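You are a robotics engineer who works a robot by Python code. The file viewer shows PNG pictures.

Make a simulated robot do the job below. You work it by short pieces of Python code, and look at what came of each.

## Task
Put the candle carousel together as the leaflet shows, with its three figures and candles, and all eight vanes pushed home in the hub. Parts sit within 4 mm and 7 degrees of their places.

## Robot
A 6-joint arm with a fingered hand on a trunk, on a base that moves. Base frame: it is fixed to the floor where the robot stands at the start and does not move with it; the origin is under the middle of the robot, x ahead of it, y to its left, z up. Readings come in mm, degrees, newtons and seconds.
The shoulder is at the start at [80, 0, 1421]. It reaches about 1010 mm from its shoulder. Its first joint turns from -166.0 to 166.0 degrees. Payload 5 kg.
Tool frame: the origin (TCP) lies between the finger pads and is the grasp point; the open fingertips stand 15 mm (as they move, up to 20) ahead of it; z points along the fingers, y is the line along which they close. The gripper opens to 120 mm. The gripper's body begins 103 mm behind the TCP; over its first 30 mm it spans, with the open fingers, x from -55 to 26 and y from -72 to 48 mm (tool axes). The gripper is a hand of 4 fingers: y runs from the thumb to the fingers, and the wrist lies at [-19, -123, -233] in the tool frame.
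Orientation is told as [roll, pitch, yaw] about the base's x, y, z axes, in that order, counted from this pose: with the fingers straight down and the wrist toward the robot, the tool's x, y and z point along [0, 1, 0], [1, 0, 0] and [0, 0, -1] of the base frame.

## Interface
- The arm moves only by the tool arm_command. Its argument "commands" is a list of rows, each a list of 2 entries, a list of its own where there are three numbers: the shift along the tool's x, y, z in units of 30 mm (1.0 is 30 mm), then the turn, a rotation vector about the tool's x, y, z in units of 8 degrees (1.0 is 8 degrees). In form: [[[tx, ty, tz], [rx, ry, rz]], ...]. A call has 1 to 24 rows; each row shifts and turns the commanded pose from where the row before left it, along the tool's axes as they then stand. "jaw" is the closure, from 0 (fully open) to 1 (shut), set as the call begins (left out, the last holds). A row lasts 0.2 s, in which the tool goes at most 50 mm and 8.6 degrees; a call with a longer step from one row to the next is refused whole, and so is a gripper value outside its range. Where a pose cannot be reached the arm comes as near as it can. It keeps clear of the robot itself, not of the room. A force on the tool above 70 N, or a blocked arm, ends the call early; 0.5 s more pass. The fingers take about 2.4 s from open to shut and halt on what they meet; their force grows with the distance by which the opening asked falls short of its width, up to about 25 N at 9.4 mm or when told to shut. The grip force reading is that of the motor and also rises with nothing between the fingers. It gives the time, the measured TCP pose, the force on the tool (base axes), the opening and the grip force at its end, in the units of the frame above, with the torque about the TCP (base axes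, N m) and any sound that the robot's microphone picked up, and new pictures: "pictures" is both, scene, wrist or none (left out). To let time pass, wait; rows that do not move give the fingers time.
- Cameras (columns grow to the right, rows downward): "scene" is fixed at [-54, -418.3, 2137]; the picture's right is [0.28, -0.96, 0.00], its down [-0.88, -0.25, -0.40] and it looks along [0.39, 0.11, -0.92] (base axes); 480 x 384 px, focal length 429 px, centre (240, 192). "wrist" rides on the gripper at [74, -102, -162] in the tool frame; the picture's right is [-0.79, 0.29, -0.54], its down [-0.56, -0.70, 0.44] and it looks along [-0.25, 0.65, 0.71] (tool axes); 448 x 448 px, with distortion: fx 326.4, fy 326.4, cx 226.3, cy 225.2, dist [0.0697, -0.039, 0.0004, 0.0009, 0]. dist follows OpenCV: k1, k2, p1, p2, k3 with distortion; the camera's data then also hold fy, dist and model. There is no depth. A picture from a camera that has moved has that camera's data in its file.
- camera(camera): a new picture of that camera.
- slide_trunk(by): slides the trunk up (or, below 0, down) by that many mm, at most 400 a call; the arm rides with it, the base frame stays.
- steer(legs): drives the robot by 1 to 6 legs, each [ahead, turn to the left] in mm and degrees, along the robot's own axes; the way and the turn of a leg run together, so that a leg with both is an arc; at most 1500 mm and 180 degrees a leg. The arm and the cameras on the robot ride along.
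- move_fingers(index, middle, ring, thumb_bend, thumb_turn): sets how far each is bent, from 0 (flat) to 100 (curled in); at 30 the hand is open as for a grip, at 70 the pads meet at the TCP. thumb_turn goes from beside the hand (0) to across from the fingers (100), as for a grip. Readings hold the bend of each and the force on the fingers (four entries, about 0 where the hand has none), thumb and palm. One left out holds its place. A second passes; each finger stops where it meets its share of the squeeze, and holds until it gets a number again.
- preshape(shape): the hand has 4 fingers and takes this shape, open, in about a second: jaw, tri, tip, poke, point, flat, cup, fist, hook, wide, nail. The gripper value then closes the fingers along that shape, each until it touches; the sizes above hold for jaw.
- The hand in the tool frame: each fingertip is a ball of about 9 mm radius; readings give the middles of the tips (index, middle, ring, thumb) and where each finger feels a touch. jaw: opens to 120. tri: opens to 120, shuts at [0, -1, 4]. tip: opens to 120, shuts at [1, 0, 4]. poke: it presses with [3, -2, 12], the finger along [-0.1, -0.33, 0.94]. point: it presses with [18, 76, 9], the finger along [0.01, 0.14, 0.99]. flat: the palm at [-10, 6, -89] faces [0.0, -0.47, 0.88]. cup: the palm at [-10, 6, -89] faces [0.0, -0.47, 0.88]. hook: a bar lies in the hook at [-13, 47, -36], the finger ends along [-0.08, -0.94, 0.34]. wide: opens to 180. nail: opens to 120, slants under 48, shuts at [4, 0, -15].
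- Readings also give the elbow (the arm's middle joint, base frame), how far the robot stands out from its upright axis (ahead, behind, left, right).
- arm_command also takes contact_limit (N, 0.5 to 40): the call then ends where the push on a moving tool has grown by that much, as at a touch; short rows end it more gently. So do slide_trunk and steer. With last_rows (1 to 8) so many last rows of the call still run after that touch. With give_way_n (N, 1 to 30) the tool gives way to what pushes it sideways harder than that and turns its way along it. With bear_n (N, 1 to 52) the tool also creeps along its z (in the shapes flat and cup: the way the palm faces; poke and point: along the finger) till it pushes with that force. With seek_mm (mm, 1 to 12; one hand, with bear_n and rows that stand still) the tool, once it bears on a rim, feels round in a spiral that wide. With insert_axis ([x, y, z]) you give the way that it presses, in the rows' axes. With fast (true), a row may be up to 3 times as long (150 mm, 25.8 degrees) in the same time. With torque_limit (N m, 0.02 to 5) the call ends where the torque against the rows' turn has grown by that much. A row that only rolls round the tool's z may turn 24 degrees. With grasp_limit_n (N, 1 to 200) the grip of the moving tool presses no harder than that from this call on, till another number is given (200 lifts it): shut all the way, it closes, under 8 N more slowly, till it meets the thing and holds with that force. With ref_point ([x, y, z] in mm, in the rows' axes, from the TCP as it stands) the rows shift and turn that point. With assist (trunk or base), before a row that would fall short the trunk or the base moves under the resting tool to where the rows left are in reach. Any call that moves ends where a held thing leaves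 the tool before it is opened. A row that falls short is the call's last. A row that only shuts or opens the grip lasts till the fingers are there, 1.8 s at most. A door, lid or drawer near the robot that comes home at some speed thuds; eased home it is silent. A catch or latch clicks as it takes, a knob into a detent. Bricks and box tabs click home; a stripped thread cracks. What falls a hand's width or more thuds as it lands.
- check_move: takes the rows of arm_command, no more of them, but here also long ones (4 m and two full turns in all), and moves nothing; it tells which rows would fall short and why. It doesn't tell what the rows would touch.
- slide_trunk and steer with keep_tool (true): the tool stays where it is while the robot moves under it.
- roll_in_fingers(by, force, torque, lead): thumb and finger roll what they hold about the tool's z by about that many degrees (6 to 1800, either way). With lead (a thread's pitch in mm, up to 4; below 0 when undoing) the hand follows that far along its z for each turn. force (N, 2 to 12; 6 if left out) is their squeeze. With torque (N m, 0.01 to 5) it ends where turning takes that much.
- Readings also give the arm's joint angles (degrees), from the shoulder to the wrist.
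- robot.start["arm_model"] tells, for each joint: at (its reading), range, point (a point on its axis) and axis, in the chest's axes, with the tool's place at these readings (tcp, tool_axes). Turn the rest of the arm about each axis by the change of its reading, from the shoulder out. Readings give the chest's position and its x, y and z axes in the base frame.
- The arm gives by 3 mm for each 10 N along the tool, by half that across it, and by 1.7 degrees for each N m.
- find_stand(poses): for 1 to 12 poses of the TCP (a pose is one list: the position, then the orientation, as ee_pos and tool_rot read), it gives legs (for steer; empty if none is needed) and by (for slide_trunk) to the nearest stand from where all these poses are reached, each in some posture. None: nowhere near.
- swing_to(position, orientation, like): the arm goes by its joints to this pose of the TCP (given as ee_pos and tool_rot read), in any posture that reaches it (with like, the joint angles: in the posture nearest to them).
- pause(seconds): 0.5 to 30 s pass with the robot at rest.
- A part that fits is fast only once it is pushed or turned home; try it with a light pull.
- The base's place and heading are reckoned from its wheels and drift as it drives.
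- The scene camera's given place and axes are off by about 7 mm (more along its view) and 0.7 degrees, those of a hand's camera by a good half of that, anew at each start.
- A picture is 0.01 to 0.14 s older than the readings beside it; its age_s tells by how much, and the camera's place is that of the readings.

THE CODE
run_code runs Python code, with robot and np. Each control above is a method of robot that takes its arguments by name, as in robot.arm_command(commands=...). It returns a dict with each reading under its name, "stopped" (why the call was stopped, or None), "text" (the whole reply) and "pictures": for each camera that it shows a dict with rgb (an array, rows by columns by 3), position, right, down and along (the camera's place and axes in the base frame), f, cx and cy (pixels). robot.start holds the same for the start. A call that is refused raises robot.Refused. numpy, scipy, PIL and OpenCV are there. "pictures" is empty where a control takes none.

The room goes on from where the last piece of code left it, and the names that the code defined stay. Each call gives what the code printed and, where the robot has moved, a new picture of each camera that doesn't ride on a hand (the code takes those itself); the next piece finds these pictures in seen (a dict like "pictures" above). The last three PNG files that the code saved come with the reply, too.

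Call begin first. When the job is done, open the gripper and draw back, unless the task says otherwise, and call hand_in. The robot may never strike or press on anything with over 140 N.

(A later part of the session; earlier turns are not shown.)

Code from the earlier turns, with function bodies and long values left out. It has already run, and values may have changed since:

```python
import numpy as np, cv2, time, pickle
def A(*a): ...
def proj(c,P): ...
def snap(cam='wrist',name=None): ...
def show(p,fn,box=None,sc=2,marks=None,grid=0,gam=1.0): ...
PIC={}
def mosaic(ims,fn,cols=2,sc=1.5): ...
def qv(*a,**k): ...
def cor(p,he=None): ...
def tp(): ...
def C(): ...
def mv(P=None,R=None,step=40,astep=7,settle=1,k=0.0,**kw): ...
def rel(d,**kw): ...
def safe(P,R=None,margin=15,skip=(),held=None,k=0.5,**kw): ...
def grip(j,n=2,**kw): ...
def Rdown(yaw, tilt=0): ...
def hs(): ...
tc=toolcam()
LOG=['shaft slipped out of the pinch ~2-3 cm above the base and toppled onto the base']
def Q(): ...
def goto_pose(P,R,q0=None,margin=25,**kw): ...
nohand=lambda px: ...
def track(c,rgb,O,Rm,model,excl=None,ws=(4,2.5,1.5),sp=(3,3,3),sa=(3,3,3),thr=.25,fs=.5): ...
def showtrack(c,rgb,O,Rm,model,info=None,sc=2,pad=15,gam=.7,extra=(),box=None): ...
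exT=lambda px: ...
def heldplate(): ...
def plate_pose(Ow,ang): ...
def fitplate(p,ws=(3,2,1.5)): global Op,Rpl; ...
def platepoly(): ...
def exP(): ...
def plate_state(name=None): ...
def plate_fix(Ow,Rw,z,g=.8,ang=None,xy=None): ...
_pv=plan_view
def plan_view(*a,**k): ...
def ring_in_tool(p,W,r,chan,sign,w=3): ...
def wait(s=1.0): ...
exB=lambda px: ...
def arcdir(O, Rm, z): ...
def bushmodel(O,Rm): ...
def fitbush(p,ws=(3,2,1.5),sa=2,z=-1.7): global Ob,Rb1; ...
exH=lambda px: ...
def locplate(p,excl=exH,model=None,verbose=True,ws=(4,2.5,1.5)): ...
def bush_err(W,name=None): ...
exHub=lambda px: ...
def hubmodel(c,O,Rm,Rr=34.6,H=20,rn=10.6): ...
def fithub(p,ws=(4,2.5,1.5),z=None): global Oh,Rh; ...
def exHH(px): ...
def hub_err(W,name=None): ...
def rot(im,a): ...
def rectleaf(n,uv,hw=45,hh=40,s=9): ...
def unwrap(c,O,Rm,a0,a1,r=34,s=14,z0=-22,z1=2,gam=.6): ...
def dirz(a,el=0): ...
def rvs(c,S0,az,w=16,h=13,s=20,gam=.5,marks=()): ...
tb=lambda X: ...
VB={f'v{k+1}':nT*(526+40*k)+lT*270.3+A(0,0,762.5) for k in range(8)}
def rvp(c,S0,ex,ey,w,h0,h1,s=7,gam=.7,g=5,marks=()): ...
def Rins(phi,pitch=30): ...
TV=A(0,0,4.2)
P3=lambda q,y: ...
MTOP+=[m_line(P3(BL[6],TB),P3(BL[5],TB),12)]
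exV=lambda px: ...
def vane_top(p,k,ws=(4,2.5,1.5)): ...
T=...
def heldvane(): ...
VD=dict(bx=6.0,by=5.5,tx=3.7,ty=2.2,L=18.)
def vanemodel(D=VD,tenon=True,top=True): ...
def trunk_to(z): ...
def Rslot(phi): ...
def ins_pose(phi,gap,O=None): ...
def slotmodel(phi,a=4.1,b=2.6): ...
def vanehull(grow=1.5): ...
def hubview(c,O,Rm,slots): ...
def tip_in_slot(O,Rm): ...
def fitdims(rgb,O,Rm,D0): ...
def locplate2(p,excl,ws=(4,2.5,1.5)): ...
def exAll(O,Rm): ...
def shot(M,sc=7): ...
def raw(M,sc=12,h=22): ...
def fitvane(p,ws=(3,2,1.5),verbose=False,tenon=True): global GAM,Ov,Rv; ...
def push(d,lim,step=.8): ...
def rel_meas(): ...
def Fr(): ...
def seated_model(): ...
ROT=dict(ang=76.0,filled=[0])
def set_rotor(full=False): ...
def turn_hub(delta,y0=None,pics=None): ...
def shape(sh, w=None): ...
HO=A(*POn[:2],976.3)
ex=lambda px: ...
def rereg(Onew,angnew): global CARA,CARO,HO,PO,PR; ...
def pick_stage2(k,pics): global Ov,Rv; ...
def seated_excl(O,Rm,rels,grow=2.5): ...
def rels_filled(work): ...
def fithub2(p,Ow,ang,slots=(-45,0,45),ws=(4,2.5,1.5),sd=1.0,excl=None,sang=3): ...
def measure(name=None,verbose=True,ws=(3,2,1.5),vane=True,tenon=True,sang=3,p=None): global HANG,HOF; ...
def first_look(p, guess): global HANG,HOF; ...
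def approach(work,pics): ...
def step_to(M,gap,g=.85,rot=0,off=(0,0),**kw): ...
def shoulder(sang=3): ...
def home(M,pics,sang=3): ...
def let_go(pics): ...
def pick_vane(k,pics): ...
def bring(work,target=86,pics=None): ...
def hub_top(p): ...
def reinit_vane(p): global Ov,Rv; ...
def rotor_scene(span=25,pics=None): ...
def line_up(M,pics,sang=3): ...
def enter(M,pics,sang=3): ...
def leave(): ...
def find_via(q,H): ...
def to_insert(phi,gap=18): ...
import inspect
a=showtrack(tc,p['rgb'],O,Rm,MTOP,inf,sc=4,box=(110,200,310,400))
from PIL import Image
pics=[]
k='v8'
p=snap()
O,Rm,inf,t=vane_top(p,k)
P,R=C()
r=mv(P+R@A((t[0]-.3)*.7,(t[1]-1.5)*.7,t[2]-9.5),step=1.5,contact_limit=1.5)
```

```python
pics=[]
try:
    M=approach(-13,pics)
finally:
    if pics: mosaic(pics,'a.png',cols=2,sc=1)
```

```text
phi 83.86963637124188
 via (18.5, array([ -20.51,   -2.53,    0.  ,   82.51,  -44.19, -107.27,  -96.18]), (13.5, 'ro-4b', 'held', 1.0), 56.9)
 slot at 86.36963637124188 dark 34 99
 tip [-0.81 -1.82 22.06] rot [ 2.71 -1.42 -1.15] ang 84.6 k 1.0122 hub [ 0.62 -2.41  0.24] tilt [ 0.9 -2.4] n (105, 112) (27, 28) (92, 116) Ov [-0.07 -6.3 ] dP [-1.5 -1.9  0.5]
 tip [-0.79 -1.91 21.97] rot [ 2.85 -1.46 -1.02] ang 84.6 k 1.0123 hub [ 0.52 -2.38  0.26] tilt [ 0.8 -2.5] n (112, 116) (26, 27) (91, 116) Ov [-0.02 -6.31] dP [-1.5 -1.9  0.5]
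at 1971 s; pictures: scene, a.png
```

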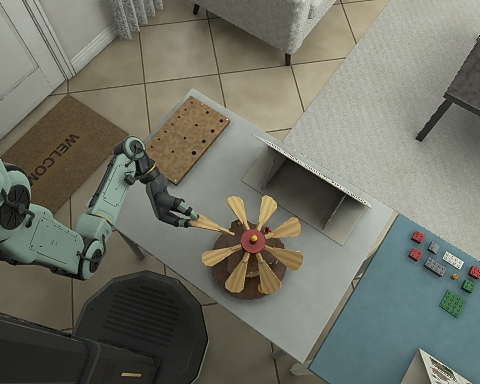

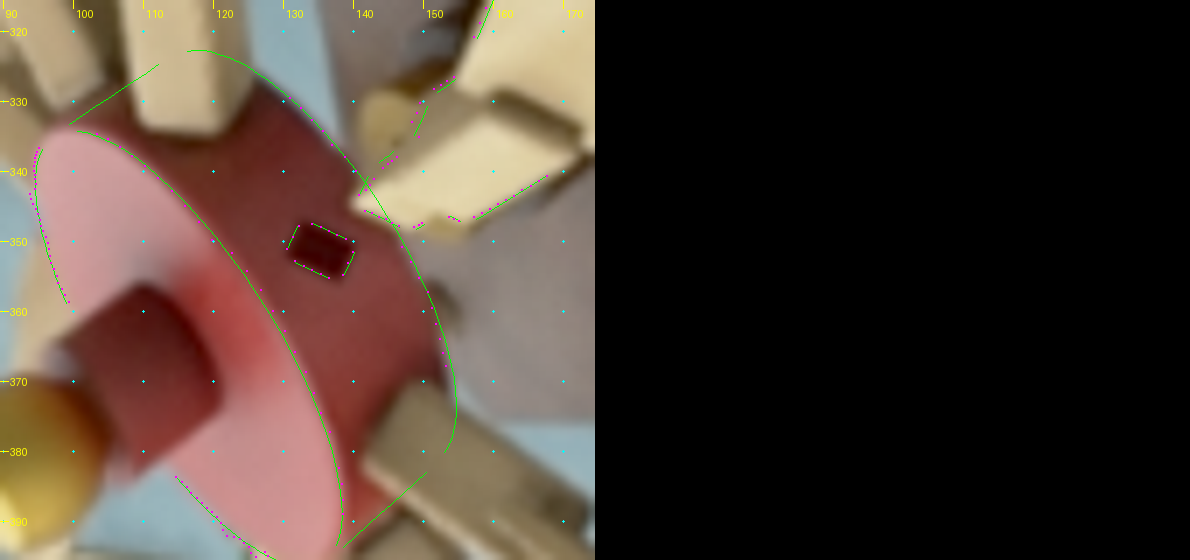

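```python
pics=[]
try:
    M=line_up(M,pics,sang=.12)
finally:
    if pics: mosaic(pics,'a.png',cols=2,sc=1)
```

```text
tip [ 0.85  0.93 19.95] rot [ 0.52 -0.37 -0.18] ang 84.7 k 1.0149 hub [ 0.25 -1.96  0.69] tilt [ 0.9 -2.5] n (100, 112) (18, 19) (87, 114) Ov [-0.1  -6.28] dP [-0.4 -0.7  1.3]
 tip [ 0.68  0.77 19.42] rot [ 0.55 -0.34 -0.19] ang 84.7 k 1.0134 hub [ 0.6  -1.97  0.27] tilt [ 0.9 -2.4] n (102, 113) (20, 21) (87, 114) Ov [-0.15 -6.27] dP [-0.2 -1.3  0.7]
[  -1.4   -2.3    0.    88.6  -48.4 -112.2 -105.5]
 tip [ 0.79  0.11 10.3 ] rot [ 0.22 -0.41 -0.29] ang 84.6 k 1.0130 hub [ 0.3  -2.32  0.3 ] tilt [ 1.1 -2.5] n (100, 108) (15, 16) (92, 110) Ov [ 0.28 -6.32] dP [-1.1 -1.   0.6]
 tip [-0.42  0.23  7.67] rot [ 0.24 -0.38 -0.17] ang 84.6 k 1.0152 hub [ 0.1  -2.18  0.8 ] tilt [ 1.  -2.5] n (98, 104) (16, 16) (92, 109) Ov [ 0.35 -6.36] dP [-1.3 -1.3  0.9]
 tip [ 0.29 -1.35  2.72] rot [ 0.37 -0.34 -0.31] ang 84.6 k 1.0150 hub [ 0.59 -1.73  0.57] tilt [ 1.2 -2.7] n (93, 101) (15, 16) (91, 109) Ov [ 0.2 -6.3] dP [-1.2 -0.7  0.2]
 tip [-0.07 -1.32  1.57] rot [ 0.39 -0.15 -0.32] ang 84.5 k 1.0144 hub [ 0.57 -1.75  0.44] tilt [ 1.2 -2.6] n (90, 100) (15, 16) (90, 109) Ov [ 0.13 -6.26] dP [-1.  -0.6  0.2]
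 tip [0.13 0.99 4.1 ] rot [ 0.25 -0.09 -0.29] ang 84.5 k 1.0138 hub [ 0.64 -1.9   0.33] tilt [ 1.2 -2.5] n (85, 93) (16, 16) (96, 109) Ov [ 0.29 -6.35] dP [-1.  -1.1  0.6]
 tip [0.36 0.29 2.  ] rot [ 0.35 -0.17 -0.19] ang 84.5 k 1.0106 hub [ 0.79 -2.32 -0.31] tilt [ 1.  -2.6] n (86, 92) (16, 16) (94, 109) Ov [ 0.3  -6.36] dP [-1.5 -1.6  0.7]
at 1979 s; pictures: scene, a.png
```

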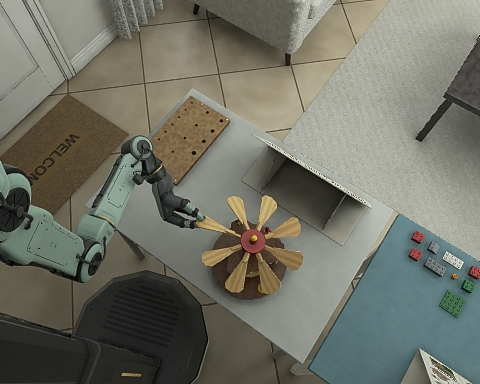

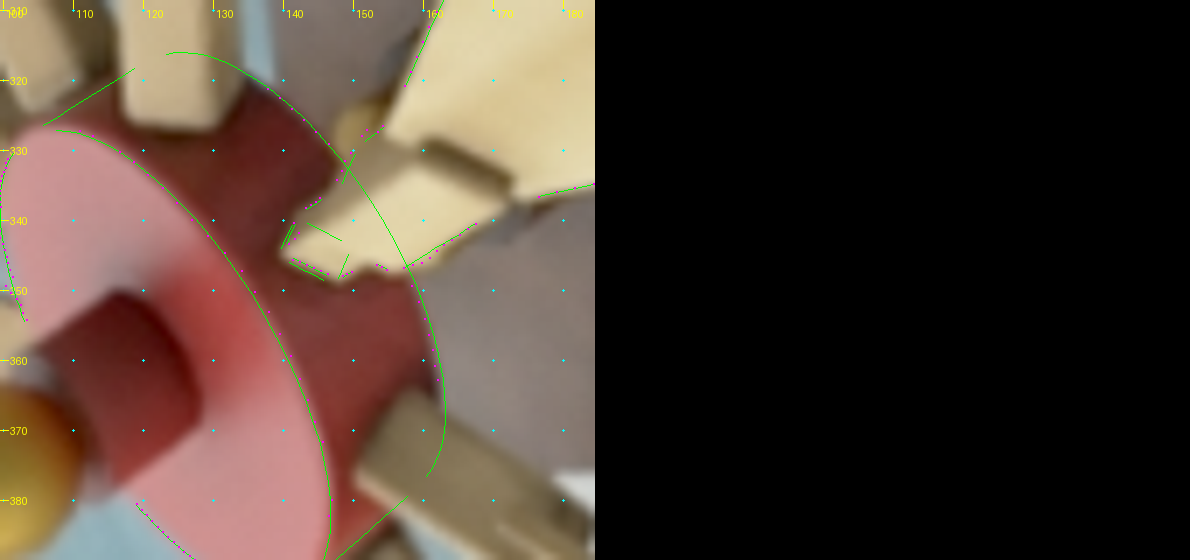

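```python
pics=[]
try:
    M,r=enter(M,pics,sang=.12)
finally:
    if pics: mosaic(pics,'a.png',cols=2,sc=1)
```

```text
enter Fr 0.18
 tip [-0.13  1.45 -4.18] rot [ 2.67 -0.87  0.35] ang 84.4 k 1.0107 hub [ 0.75 -2.44 -0.23] tilt [ 0.5 -2.8] n (89, 94) (16, 16) (50, 63) Ov [ 1.05 -7.6 ] dP [-1.2 -1.2  0.5]
at 1981 s; pictures: scene, a.png
```

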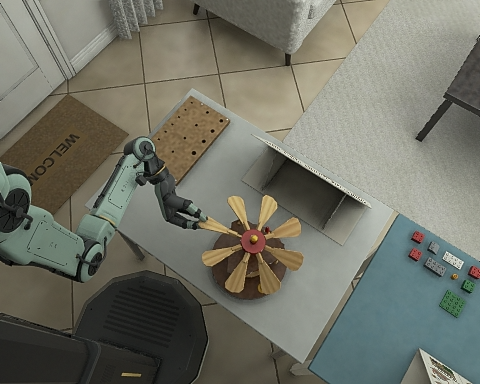

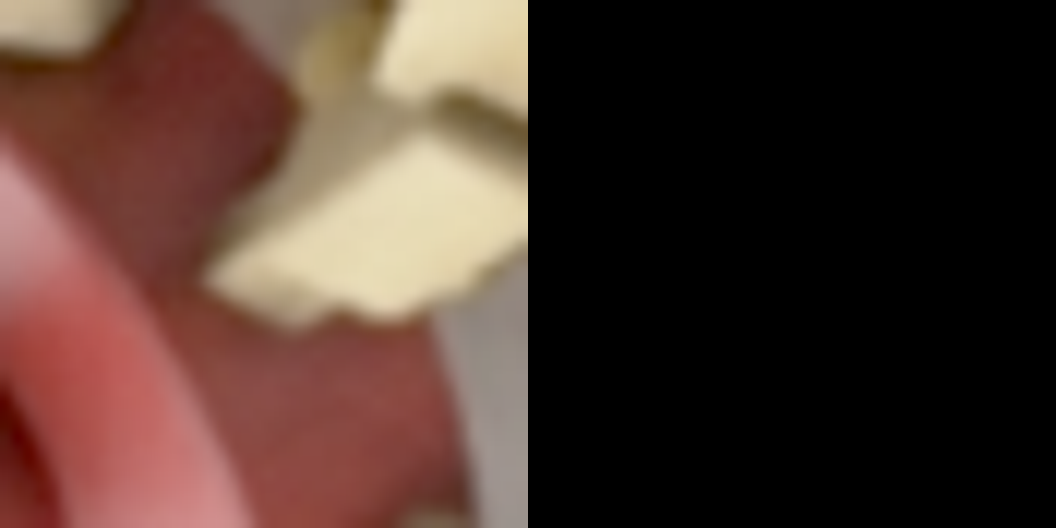

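```python
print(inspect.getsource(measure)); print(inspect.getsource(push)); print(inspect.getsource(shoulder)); print(VD)
p=snap()
mosaic([shot(M), show(p,None,box=(125,315,180,370),sc=11)],'a.png',cols=2,sc=1)
```

```text
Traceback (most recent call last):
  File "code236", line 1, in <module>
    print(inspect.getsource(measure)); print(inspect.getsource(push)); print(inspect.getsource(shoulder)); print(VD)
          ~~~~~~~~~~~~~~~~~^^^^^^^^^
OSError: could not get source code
at 1981 s; pictures: none, as the robot has not moved
```

```python
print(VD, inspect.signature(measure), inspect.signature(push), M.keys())
p=snap()
mosaic([shot(M), show(p,None,box=(125,315,180,370),sc=11)],'a.png',cols=2,sc=1)
```

```text
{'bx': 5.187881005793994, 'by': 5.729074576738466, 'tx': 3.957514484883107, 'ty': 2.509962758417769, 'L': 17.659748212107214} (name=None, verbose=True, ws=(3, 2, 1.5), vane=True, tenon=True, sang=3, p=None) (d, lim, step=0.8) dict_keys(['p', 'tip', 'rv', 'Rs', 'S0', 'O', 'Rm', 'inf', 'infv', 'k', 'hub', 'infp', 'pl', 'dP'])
at 1981 s; pictures: a.png
```

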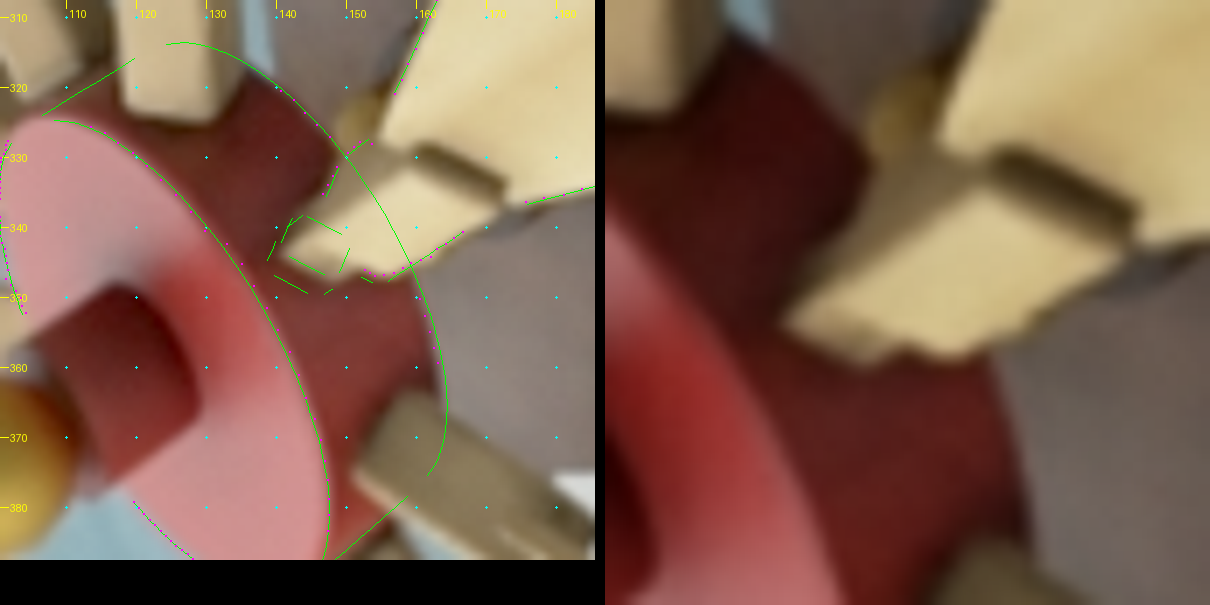

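```python
pics=[]
try:
    M,ok=home(M,pics,sang=.12); print(ok)
finally:
    if pics: mosaic(pics+[shot(M)],'a.png',cols=2,sc=1)
```

```text
push 6.740784478822755  Frad -0.22 Ftan -0.25 Fz -0.63 []
   shoulder [0.2  0.9  7.19] k 1.0138 ang 84.4 TCP r 148.6
  push 6.740784478822755  Frad 0.01 Ftan 0.14 Fz 0.17 []
   shoulder [ 0.19  0.43 -0.15] k 1.0136 ang 84.4 TCP r 142.3
  push 1.3  Frad 0.57 Ftan 0.12 Fz -0.24 []
  push 1.3  Frad 0.49 Ftan -0.07 Fz -0.39 []
  push 1.3  Frad 0.36 Ftan 0.18 Fz -0.05 []
  push 1.3  Frad 1.33 Ftan 0.45 Fz -0.05 []
  push 0.7  Frad 2.33 Ftan 0.21 Fz -0.34 []
   shoulder [ 0.09  0.3  -1.74] k 1.0062 ang 84.4 TCP r 137.6
True
at 1995 s; pictures: scene, a.png
```

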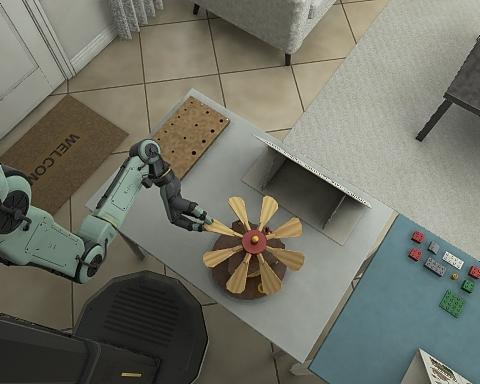

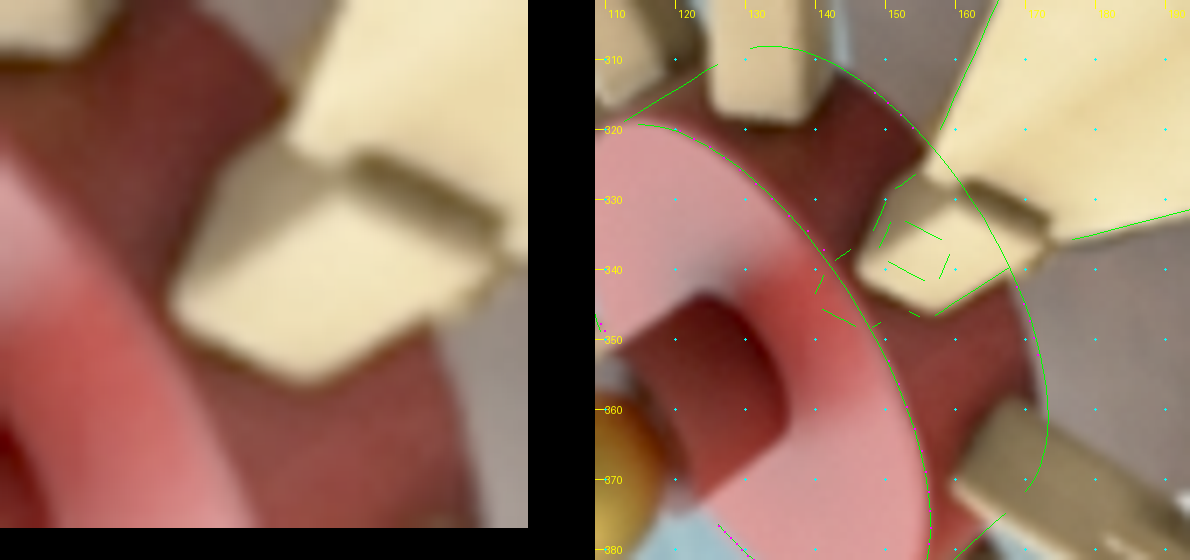

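```python
pics=[]
try:
    p=let_go(pics)
finally:
    if pics: mosaic(pics,'a.png',cols=1,sc=1)
print(ROT, C(), Q())
```

```text
w 24.0 ff 0.0 tips [12.2, 21.7, 5.4] [-10.9, 20.3, 4.6] [0.6, -21.6, 3.1] fF [0.1, 0.0, 0.0, 0.1, 0.1, 0.0] F [-0.7, 0.6, -0.1] M [-0.01, -0.04, 0.0] [('mean force', [0.1, 0.03, 0.21])]
 leave (6.6, 'ro-13a', 'f0', 0.08) 0.0 [ -14.41   -7.16    0.     93.67  -47.94 -111.8  -106.29]
{'ang': np.float64(669.3522456643832), 'filled': [0, -2, -4, -6, -7, -9, -11, -13], 'work': -13} (array([ 337.76, -148.18,  972.18]), array([[-0.85, -0.51,  0.1 ],
       [-0.14,  0.03, -0.99],
       [ 0.5 , -0.86, -0.1 ]])) [ -14.6   -7.4    0.    93.6  -48.  -111.7 -105.8]
at 2005 s; pictures: scene, a.png
```

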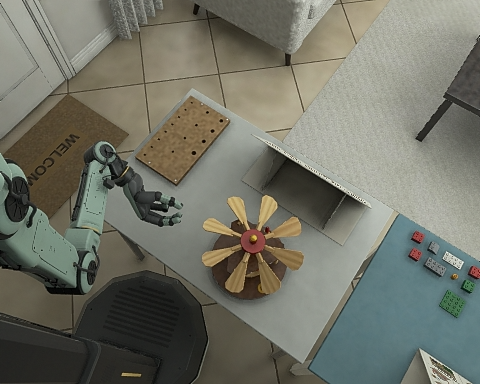

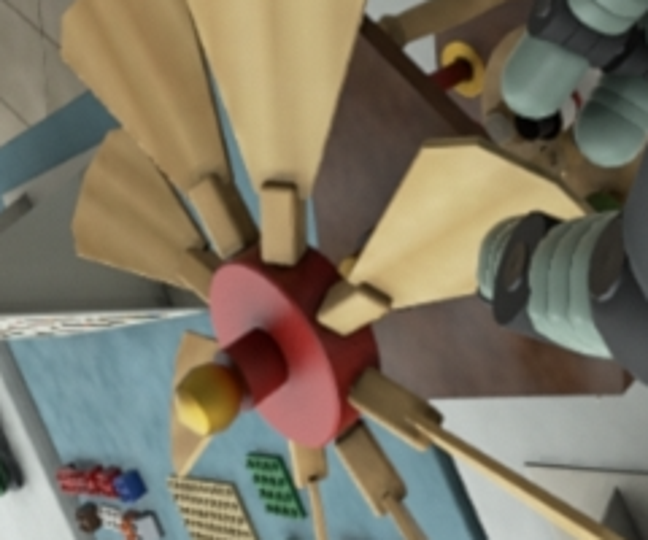

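```python
P,R=C()
safe(P+A(40,110,70),R,margin=10,step=25); print(Q())
shape('flat')
T=HO+A(0,0,-5)
for az,el,d in ((90,88,210),(90,88,240),(130,75,200),(180,75,200),(60,75,200)):
    L=plan_view(T,az,el,d); print(az,el,d,len(L)); 
    for x in L[:2]: print('   ',x[0],x[1],x[4:] if len(x)>4 else '')
```

```text
Traceback (most recent call last):
  File "code241", line 2, in <module>
    safe(P+A(40,110,70),R,margin=10,step=25); print(Q())
    ~~~~^^^^^^^^^^^^^^^^^^^^^^^^^^^^^^^^^^^^
RuntimeError: path not clear (73.0, 'rotor', 'f0', 0.08) ikerr 73.7 q [ -25.24   -1.23    0.     93.25  -48.37 -115.   -102.84]
at 2005 s; pictures: none, as the robot has not moved
```

```python
Rp=Rdown(-18.9,0)
goto_pose(VB['v2']+A(-60,0,118+40+130)-Rp@TV,Rp,q0=[0,15,0,70,-15,-50,25]); print(C()[0],Q())
shape('flat')
T=HO+A(0,0,-5)
for az,el,d in ((90,88,210),(90,88,240),(130,75,200),(180,75,200),(60,75,200)):
    L=plan_view(T,az,el,d); print(az,el,d,len(L)); 
    for x in L[:2]: print('   ',x[0],x[1],x[4:] if len(x)>4 else '')
```

```text
[ 562.47   71.77 1053.98] [-14.5   2.5   0.  116.7 -19.3 -87.3  28.3]
90 88 210 0
90 88 240 0
130 75 200 0
180 75 200 0
60 75 200 0
at 2013 s; pictures: scene
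```

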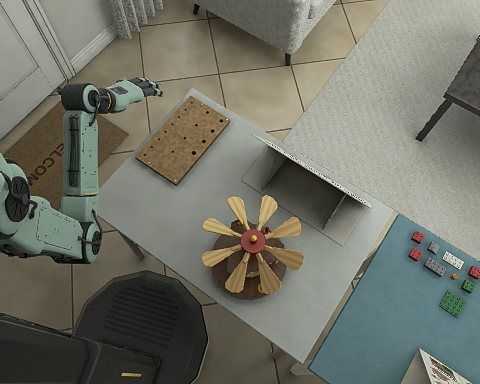

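```python
seeds=[[70,0,0,105,20,-90,-50],[0,0,0,90,-48,-105,-100],[40,10,0,100,0,-70,0],[60,20,0,90,40,-60,60],[20,10,0,100,-30,-80,-60]]
uv=((150,280),(110,200),(220,350),(130,120),(120,340),(224,224))
import time
for az,el,d in ((90,88,200),(90,88,240),(130,70,200),(180,70,200),(60,70,200),(270,70,200),(0,70,200)):
    t0=time.time(); L0=_pv(T,az,el,d,uvs=uv,seeds=seeds,margin=20); L=[x for x in L0 if x[1][1]>-13 and x[1][5]<-12]
    print(az,el,d,len(L0),len(L),round(time.time()-t0))
    for x in L[:2]: print('   ',[np.round(y,1) if not isinstance(y,tuple) else y for y in x if not (isinstance(y,np.ndarray) and y.ndim==2)])
```

```text
90 88 200 0 0 0
90 88 240 27 27 1
    [np.float64(117.8), array([ 68. ,  -0.4,   0. , 116.4,  -7.8, -92.5,  43.5]), (120, 340), np.int64(90), (20.0, 'rotor', 'f1')]
    [np.float64(117.8), array([ 68. ,  -0.4,   0. , 116.4,  -7.8, -92.5,  43.5]), (120, 340), np.int64(90), (20.0, 'rotor', 'f1')]
130 70 200 25 25 1
    [np.float64(154.5), array([ 77. ,  -0.2,   0. , 105.6,  24.2, -70.5, -16.3]), (120, 340), np.int64(195), (21.8, 'rotor', 'f2')]
    [np.float64(154.5), array([ 77. ,  -0.2,   0. , 105.6,  24.2, -70.5, -16.3]), (120, 340), np.int64(195), (21.8, 'rotor', 'f2')]
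180 70 200 20 20 1
    [np.float64(182.8), array([ 74.1,  18.2,   0. ,  82.4,  41.9, -95.6, -64.3]), (120, 340), np.int64(210), (24.4, 'rotor', 'f2')]
    [np.float64(182.8), array([ 74.1,  18.2,   0. ,  82.4,  41.9, -95.6, -64.3]), (120, 340), np.int64(210), (24.4, 'rotor', 'f2')]
60 70 200 21 21 1
    [np.float64(106.0), array([ 58.3,  -5.8,   0. , 114.6, -23.2, -76.6,  41.1]), (120, 340), np.int64(195), (28.9, 'rotor', 'f1')]
    [np.float64(106.0), array([ 58.3,  -5.8,   0. , 114.6, -23.2, -76.6,  41.1]), (120, 340), np.int64(195), (28.9, 'rotor', 'f1')]
270 70 200 0 0 1
0 70 200 8 8 1
    [np.float64(111.5), array([  51.1,    3.6,    0. ,  106.8,  -36. , -106.1,   69. ]), (120, 340), np.int64(165), (23.5, 'rotor', 'f0')]
    [np.float64(111.5), array([  51.1,    3.6,    0. ,  106.8,  -36. , -106.1,   69. ]), (120, 340), np.int64(165), (23.5, 'rotor', 'f0')]
at 2013 s; pictures: none, as the robot has not moved
```

```python
p=qv('top1',T,90,88,240,uvs=uv,seeds=seeds,margin=20)
c=cor(p); u=proj(c,HO[None])[0]; print(u, Q())
show(p,None,sc=2).save('a.png')
u=u.astype(int); show(p,None,box=(max(0,u[0]-85),u[1]-85,u[0]+85,min(448,u[1]+85)),sc=6).save('b.png')
```

```text
top1 (array([ 67.97,  -0.43,   0.  , 116.36,  -7.75, -92.52,  43.51]), (120, 340), 90, (20.0, 'rotor', 'f1')) None
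118.92217223726995 [ 68.   -0.4   0.  116.5  -7.8 -92.5  43.3]
Traceback (most recent call last):
  File "code244", line 4, in <module>
    u=u.astype(int); show(p,None,box=(max(0,u[0]-85),u[1]-85,u[0]+85,min(448,u[1]+85)),sc=6).save('b.png')
                                            ~^^^
IndexError: invalid index to scalar variable.
at 2018 s; pictures: scene, a.png
```

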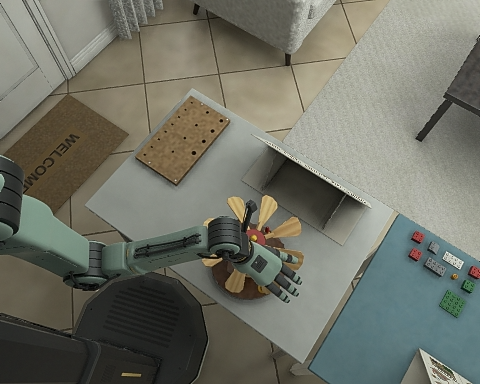

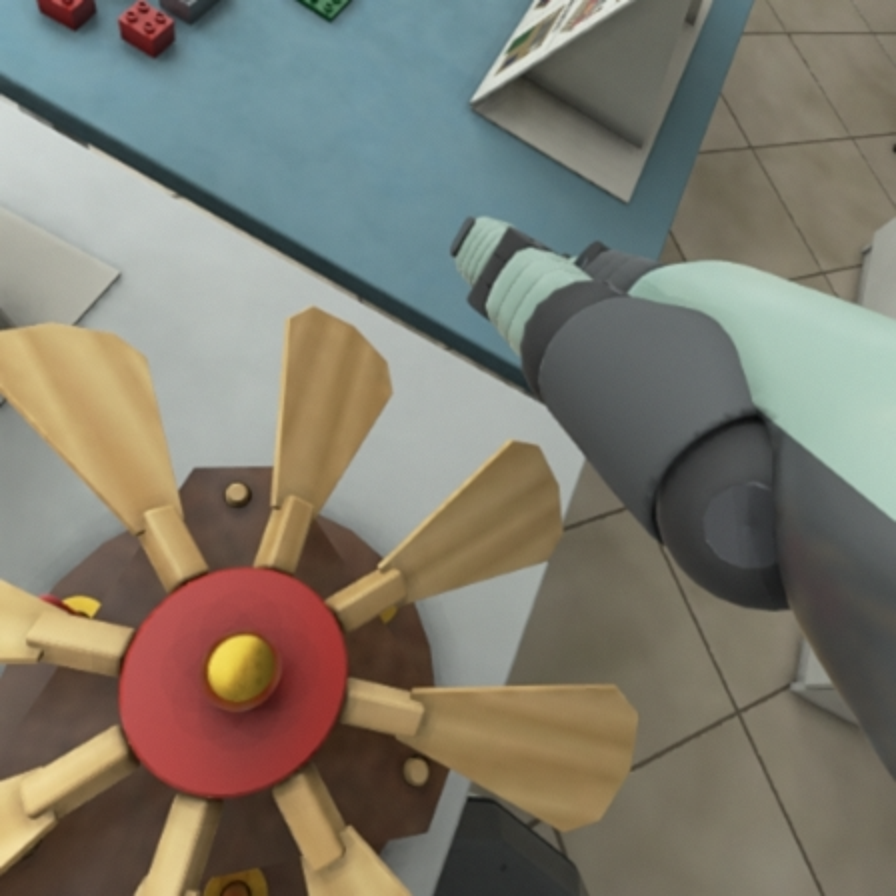

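```python
def ortho(c,rgb,ctr,half,res):
    n=int(2*half/res); xs=(np.arange(n)-n/2+.5)*res
    X,Y=np.meshgrid(xs,-xs); pts=np.stack([ctr[0]+X.ravel(),ctr[1]+Y.ravel(),np.full(n*n,ctr[2])],1)
    u=proj(c,pts).astype(np.float32).reshape(n,n,2)
    return cv2.remap(rgb,u[...,0],u[...,1],cv2.INTER_CUBIC)
o=ortho(c,p['rgb'],HO+A(0,0,-6),70,0.14)
Image.fromarray(o).save('a.png'); print(c['position'])
ptop=p
```

```text
[ 311.06 -370.98 1214.51]
at 2018 s; pictures: a.png
```

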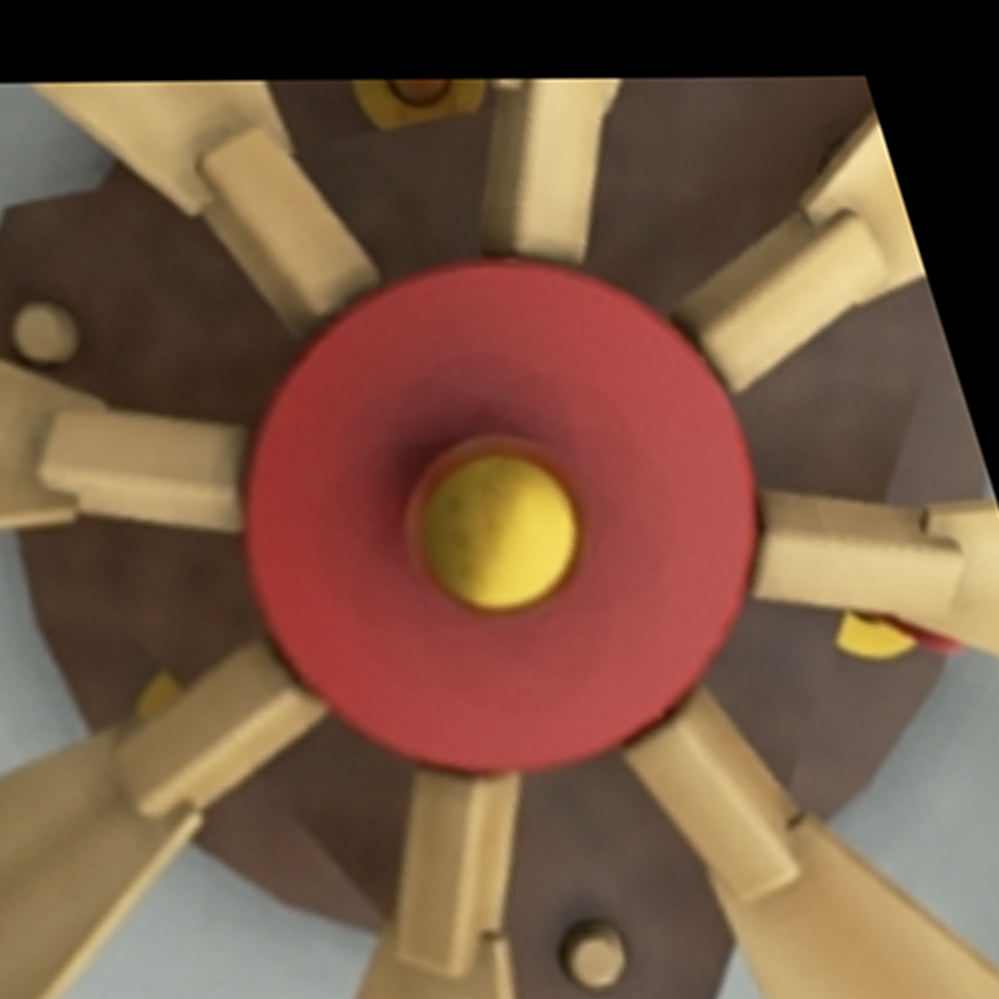

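```python
print(LOG)
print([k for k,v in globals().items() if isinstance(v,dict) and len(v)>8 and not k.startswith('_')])
import os,glob
print(sorted(glob.glob('*'))[:200])
```

```text
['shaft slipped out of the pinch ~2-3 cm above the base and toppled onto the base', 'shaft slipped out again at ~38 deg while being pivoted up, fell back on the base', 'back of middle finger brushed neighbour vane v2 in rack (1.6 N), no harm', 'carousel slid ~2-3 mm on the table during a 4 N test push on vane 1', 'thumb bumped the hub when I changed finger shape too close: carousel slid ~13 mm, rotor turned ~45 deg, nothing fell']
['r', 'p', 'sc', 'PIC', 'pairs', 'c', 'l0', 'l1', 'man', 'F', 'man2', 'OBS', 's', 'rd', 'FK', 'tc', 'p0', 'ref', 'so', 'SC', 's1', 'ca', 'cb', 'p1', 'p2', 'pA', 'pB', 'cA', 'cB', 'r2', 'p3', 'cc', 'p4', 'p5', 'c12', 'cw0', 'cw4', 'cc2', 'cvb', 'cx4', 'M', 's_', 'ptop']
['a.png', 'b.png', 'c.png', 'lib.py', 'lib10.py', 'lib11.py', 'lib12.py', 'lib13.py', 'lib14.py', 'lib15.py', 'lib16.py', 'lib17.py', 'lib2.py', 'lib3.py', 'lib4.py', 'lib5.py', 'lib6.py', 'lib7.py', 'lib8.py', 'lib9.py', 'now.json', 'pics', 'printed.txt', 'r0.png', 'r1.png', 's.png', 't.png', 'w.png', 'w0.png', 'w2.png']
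at 2018 s; pictures: none, as the robot has not moved
```

```python
print(list(PIC.keys()))
```

```text
['a_fist', 'a_tip', 'a_nail', 'a_flat', 's0', 'b0', 'l0', 'l1', 'l2', 'l3', 'c0', 'c1', 'c2', 'v1b', 'rk1', 'tr1', 'bs1', 'fg1', 'h_tip', 'h_tri', 'h_jaw', 'h_nail', 'rk2', 'sh0', 'sh1', 'sh2', 'sh3', 'sh4', 'sh5', 'sh6', 'sh7', 'sh8', 's_drop', 'd1', 'd2', 'd3', 'd4', 'd5', 'd6', 'd7', 'd8', 'd9', 'e0', 'e1', 'e2', 'e3', 'e5', 'e6', 'e7', 'f0', 'f1', 'g0', 'g1', 'g2', 'g3', 'g4', 'g5', 'i0', 'm0', 'm1', 'm2', 'm3', 'm4', 'm5', 'm6', 'n0', 'n1', 'n2', 'n3', 'n5', 'n6', 't0', 't1', 't3', 't6', 'p0', 'p2done', 'p1done', 'p3done', 'k1', 'k2', 'u1', 'u2', 'u3', 'u4', 'u5', 'w0', 'w1', 'w2', 'w3', 'w4', 'w5', 'w6', 'w7', 'w8', 'w9', 'w10', 'w11', 'w12', 'x0', 'x3', 'x4', 'x5', 'x6', 'x7', 'x8', 'x9', 'x10', 'x11', 'x12', 'x13', 'x14', 'x15', 'x16', 'x17', 'x18', 'y5', 'y6', 'y7', 'y8', 'y9', 'y10', 'y11', 'y12', 'y13', 'z0', 'z1', 'z2', 'a0', 'a1', 'a2', 'a3', 'a4', 'a5', 'a6', 'a7', 'a8', 'a9', 'a10', 'a11', 'a12', 'a13', 's13', 'a14', 's14', 'a15', 'hv2', 'hv3', 'hv4', 'hv5', 'hv6', 'hv7', 'hv8', 'top1']
at 2018 s; pictures: none, as the robot has not moved
```

```python
for n,k in zip('abc',('l1','l2','l3')):
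    Image.fromarray(PIC[k]['rgb']).resize((1120,1120),Image.BICUBIC).save(n+'.png')
```

```text
at 2018 s; pictures: a.png, b.png, c.png
```

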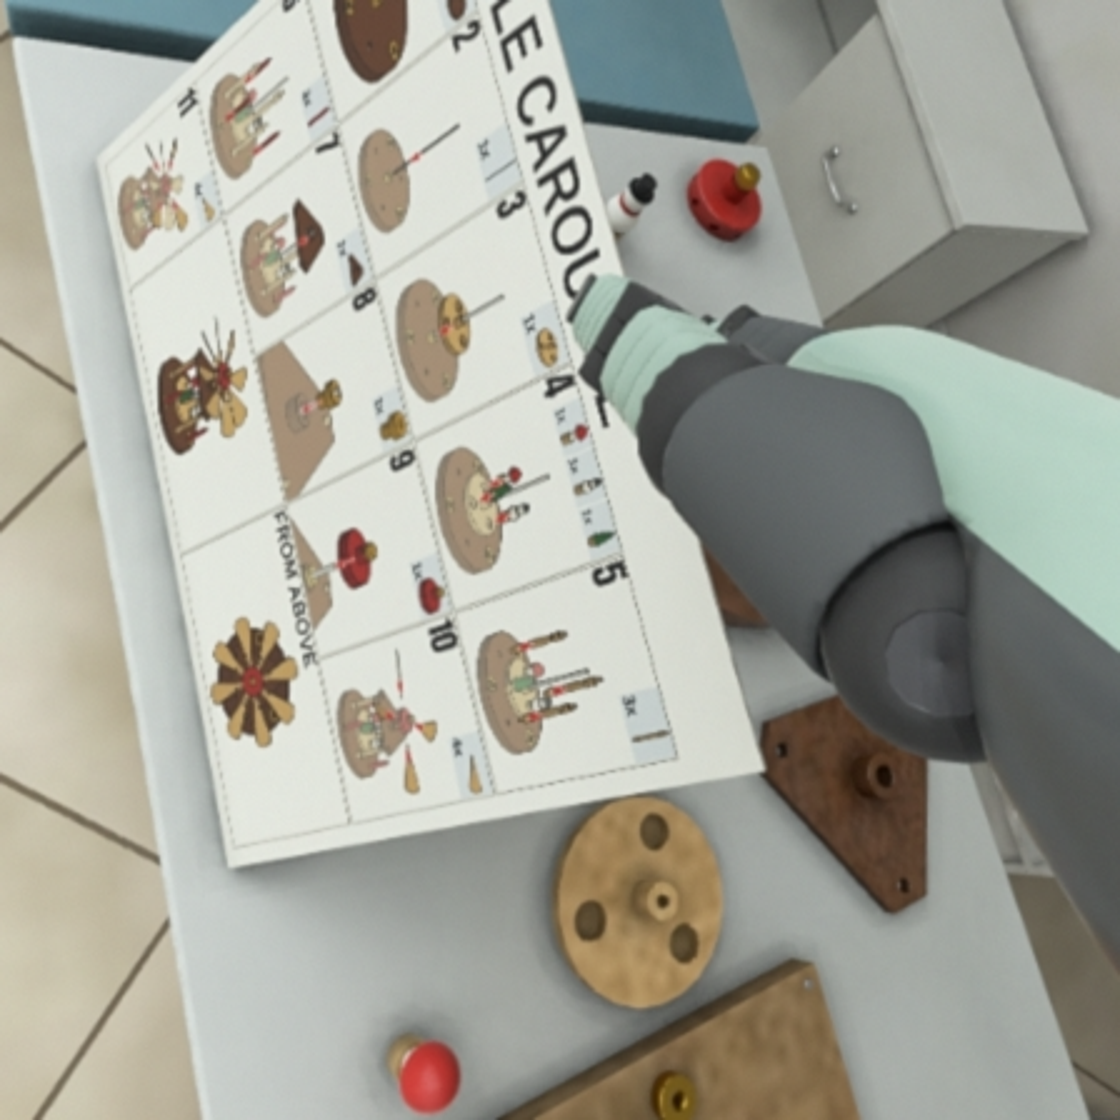

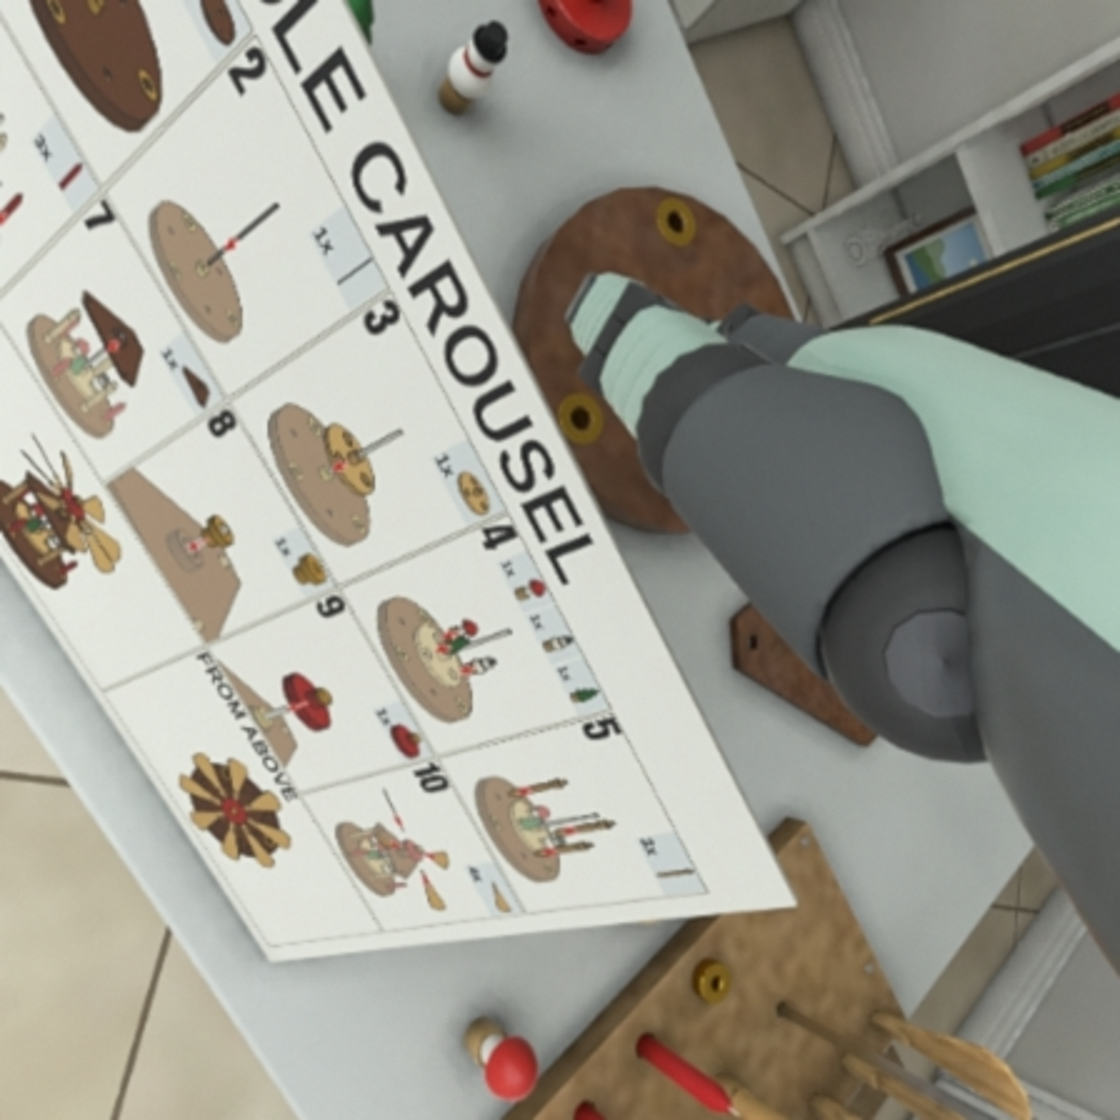

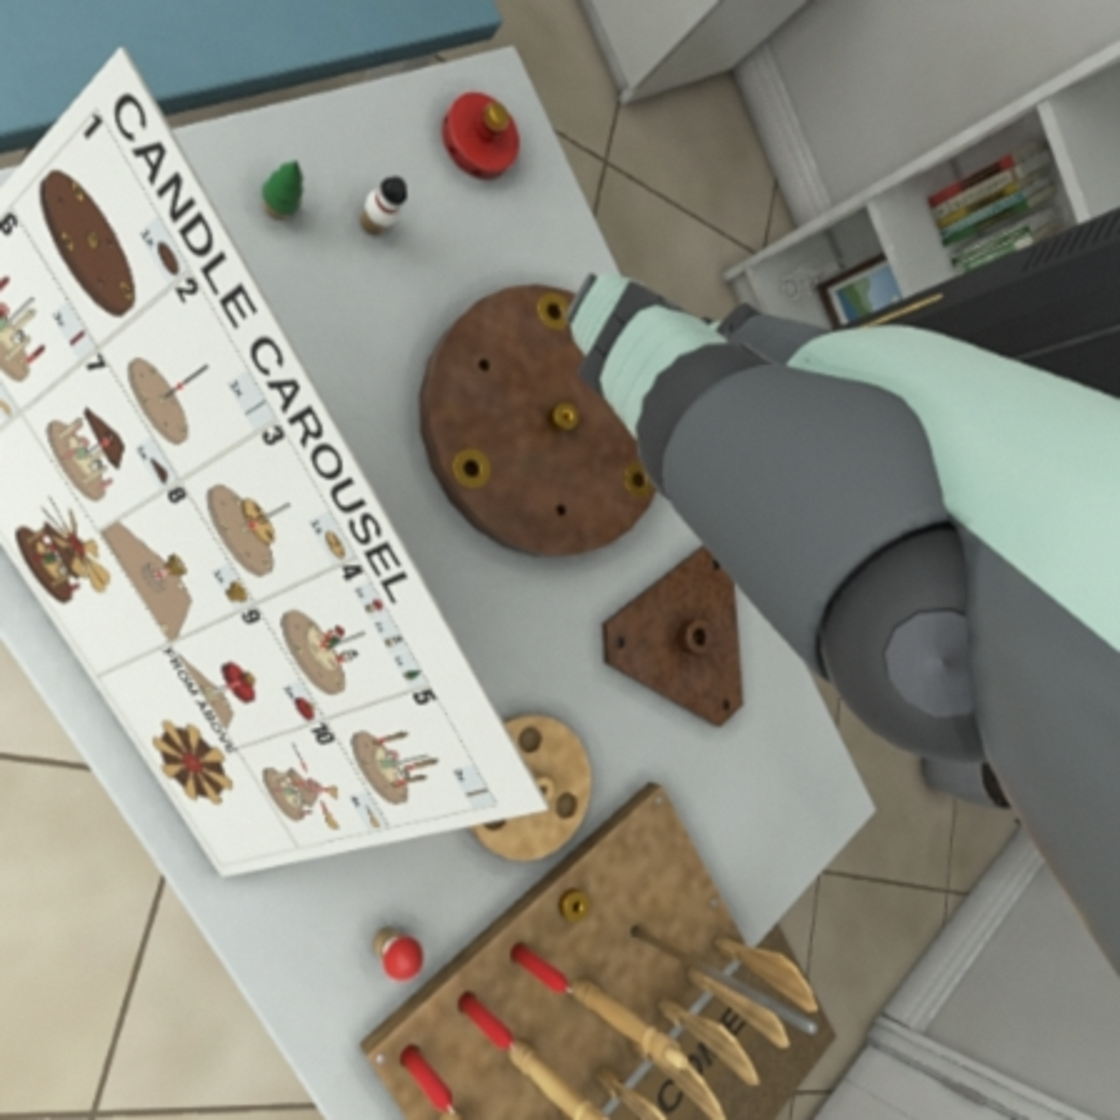

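```python
T2=A(HO[0],HO[1],830)
for az,el,d in ((90,12,330),(130,12,330),(170,12,330),(200,12,330),(220,15,330),(50,15,330),(90,5,300)):
    L=plan_view(T2,az,el,d,uvs=((150,280),(110,200),(170,330),(130,300)),seeds=seeds,margin=25)
    print(az,el,d,len(L))
    for x in L[:1]: print('   ',[np.round(y,1) if not isinstance(y,tuple) else y for y in x if not (isinstance(y,np.ndarray) and y.ndim==2)])
```

```text
90 12 330 37
    [np.float64(130.7), array([  7.6, -11.1,   0. ,  82.9, -63.8, -64. ,  -2. ]), (170, 330), np.int64(225), (35.2, 'rotor', 'palm')]
130 12 330 8
    [np.float64(253.1), array([127.3, -10.2,   0. ,  48. ,  95. , -68.9, -90.5]), (110, 200), np.int64(135), (50.6, 'rotor', 'th')]
170 12 330 9
    [np.float64(141.3), array([ 122.1,   -5. ,    0. ,   61.5,   64.2, -104.4,   76.7]), (110, 200), np.int64(330), (32.6, 'base', 'f0')]
200 12 330 4
    [np.float64(154.9), array([ 103.4,   21.3,    0. ,   41.7,   39.8, -106.2,  117.2]), (170, 330), np.int64(30), (44.4, 'rotor', 'palm')]
220 15 330 0
50 15 330 10
    [np.float64(157.7), array([ 15.6,  28.2,   0. ,  33.2, -61.5, -87.1,  18.7]), (130, 300), np.int64(180), (29.5, 'rotor', 'f2')]
90 5 300 26
    [np.float64(141.2), array([  9.5,  -6.3,   0. ,  69.1, -74.8, -62.3,   4.8]), (170, 330), np.int64(225), (31.3, 'table', 'th')]
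at 2018 s; pictures: none, as the robot has not moved
```

```python
r=rel((0,0,40),step=15)
uv2=((150,280),(110,200),(170,330),(130,300))
p=qv('side1',T2,90,12,330,uvs=uv2,seeds=seeds,margin=25)
def upright(p,T,half=170,res=.36):
    c=cor(p); d=T-c['position']; dist=np.linalg.norm(d); d/=dist; rx=np.cross(d,[0,0,1.]); rx/=np.linalg.norm(rx); up=np.cross(rx,d)
    n=int(2*half/res); xs=(np.arange(n)-n/2+.5)*res; X,Y=np.meshgrid(xs,-xs)
    pts=T+X.reshape(-1,1)*rx+Y.reshape(-1,1)*up; u=proj(c,pts).astype(np.float32).reshape(n,n,2)
    o=cv2.remap(p['rgb'],u[...,0],u[...,1],cv2.INTER_CUBIC); o=(255*(o/255.)**.75).astype(np.uint8); return Image.fromarray(o)
upright(p,T2+A(0,0,40)).save('a.png')
```

```text
side1 (array([  7.61, -11.13,   0.  ,  82.88, -63.84, -63.98,  -2.01]), (170, 330), 225, (35.2, 'rotor', 'palm')) None
at 2026 s; pictures: scene, a.png
```

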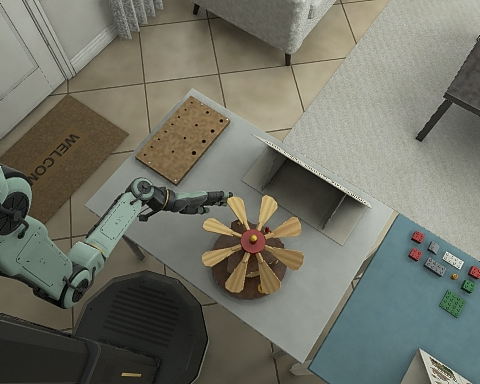

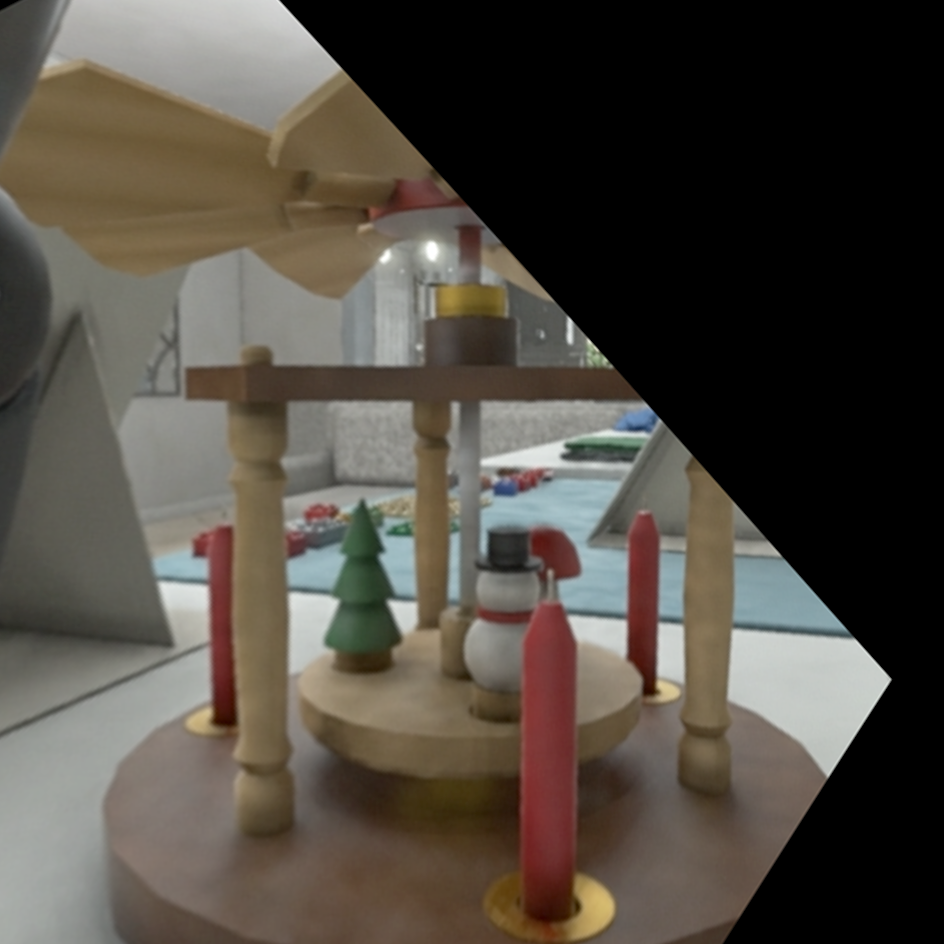

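```python
upright(p,A(HO[0]+85,HO[1]-20,830),half=60,res=.15).save('b.png')
for az,el,d in ((115,12,330),(110,18,330),(65,14,330),(120,20,300)):
    L=plan_view(T2,az,el,d,uvs=uv2,seeds=seeds+[list(Q())],margin=25)
    print(az,el,d,len(L))
    for x in L[:1]: print('   ',[np.round(y,1) if not isinstance(y,tuple) else y for y in x if not (isinstance(y,np.ndarray) and y.ndim==2)])
p=qv('side2',T2+A(0,0,25),112,12,340,uvs=((130,300),(120,280),(140,300)),seeds=seeds+[list(Q())],margin=25)
upright(p,T2+A(0,0,40)).save('a.png')
```

```text
115 12 330 4
    [np.float64(199.4), array([  40.3,   -7.2,    0. ,   23.3, -141.6,  -76. , -112.3]), (130, 300), np.int64(105), (47.9, 'table', 'palm')]
110 18 330 3
    [np.float64(183.5), array([  10.1,  -11.9,    0. ,   42.1, -102. ,  -81. , -120.1]), (170, 330), np.int64(90), (44.9, 'rotor', 'th')]
65 14 330 34
    [np.float64(49.3), array([ 10.4,  12.4,   0. ,  56.9, -64.4, -83.6,   3.3]), (130, 300), np.int64(195), (37.6, 'rotor', 'palm')]
120 20 300 0
Traceback (most recent call last):
  File "code251", line 6, in <module>
    p=qv('side2',T2+A(0,0,25),112,12,340,uvs=((130,300),(120,280),(140,300)),seeds=seeds+[list(Q())],margin=25)
  File "code20", line 4, in qv
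    with contextlib.redirect_stdout(io.StringIO()) as f: p=view(*a,**k)
                                                           ~~~~^^^^^^^^
RuntimeError: no path 15 1
at 2026 s; pictures: b.png
```

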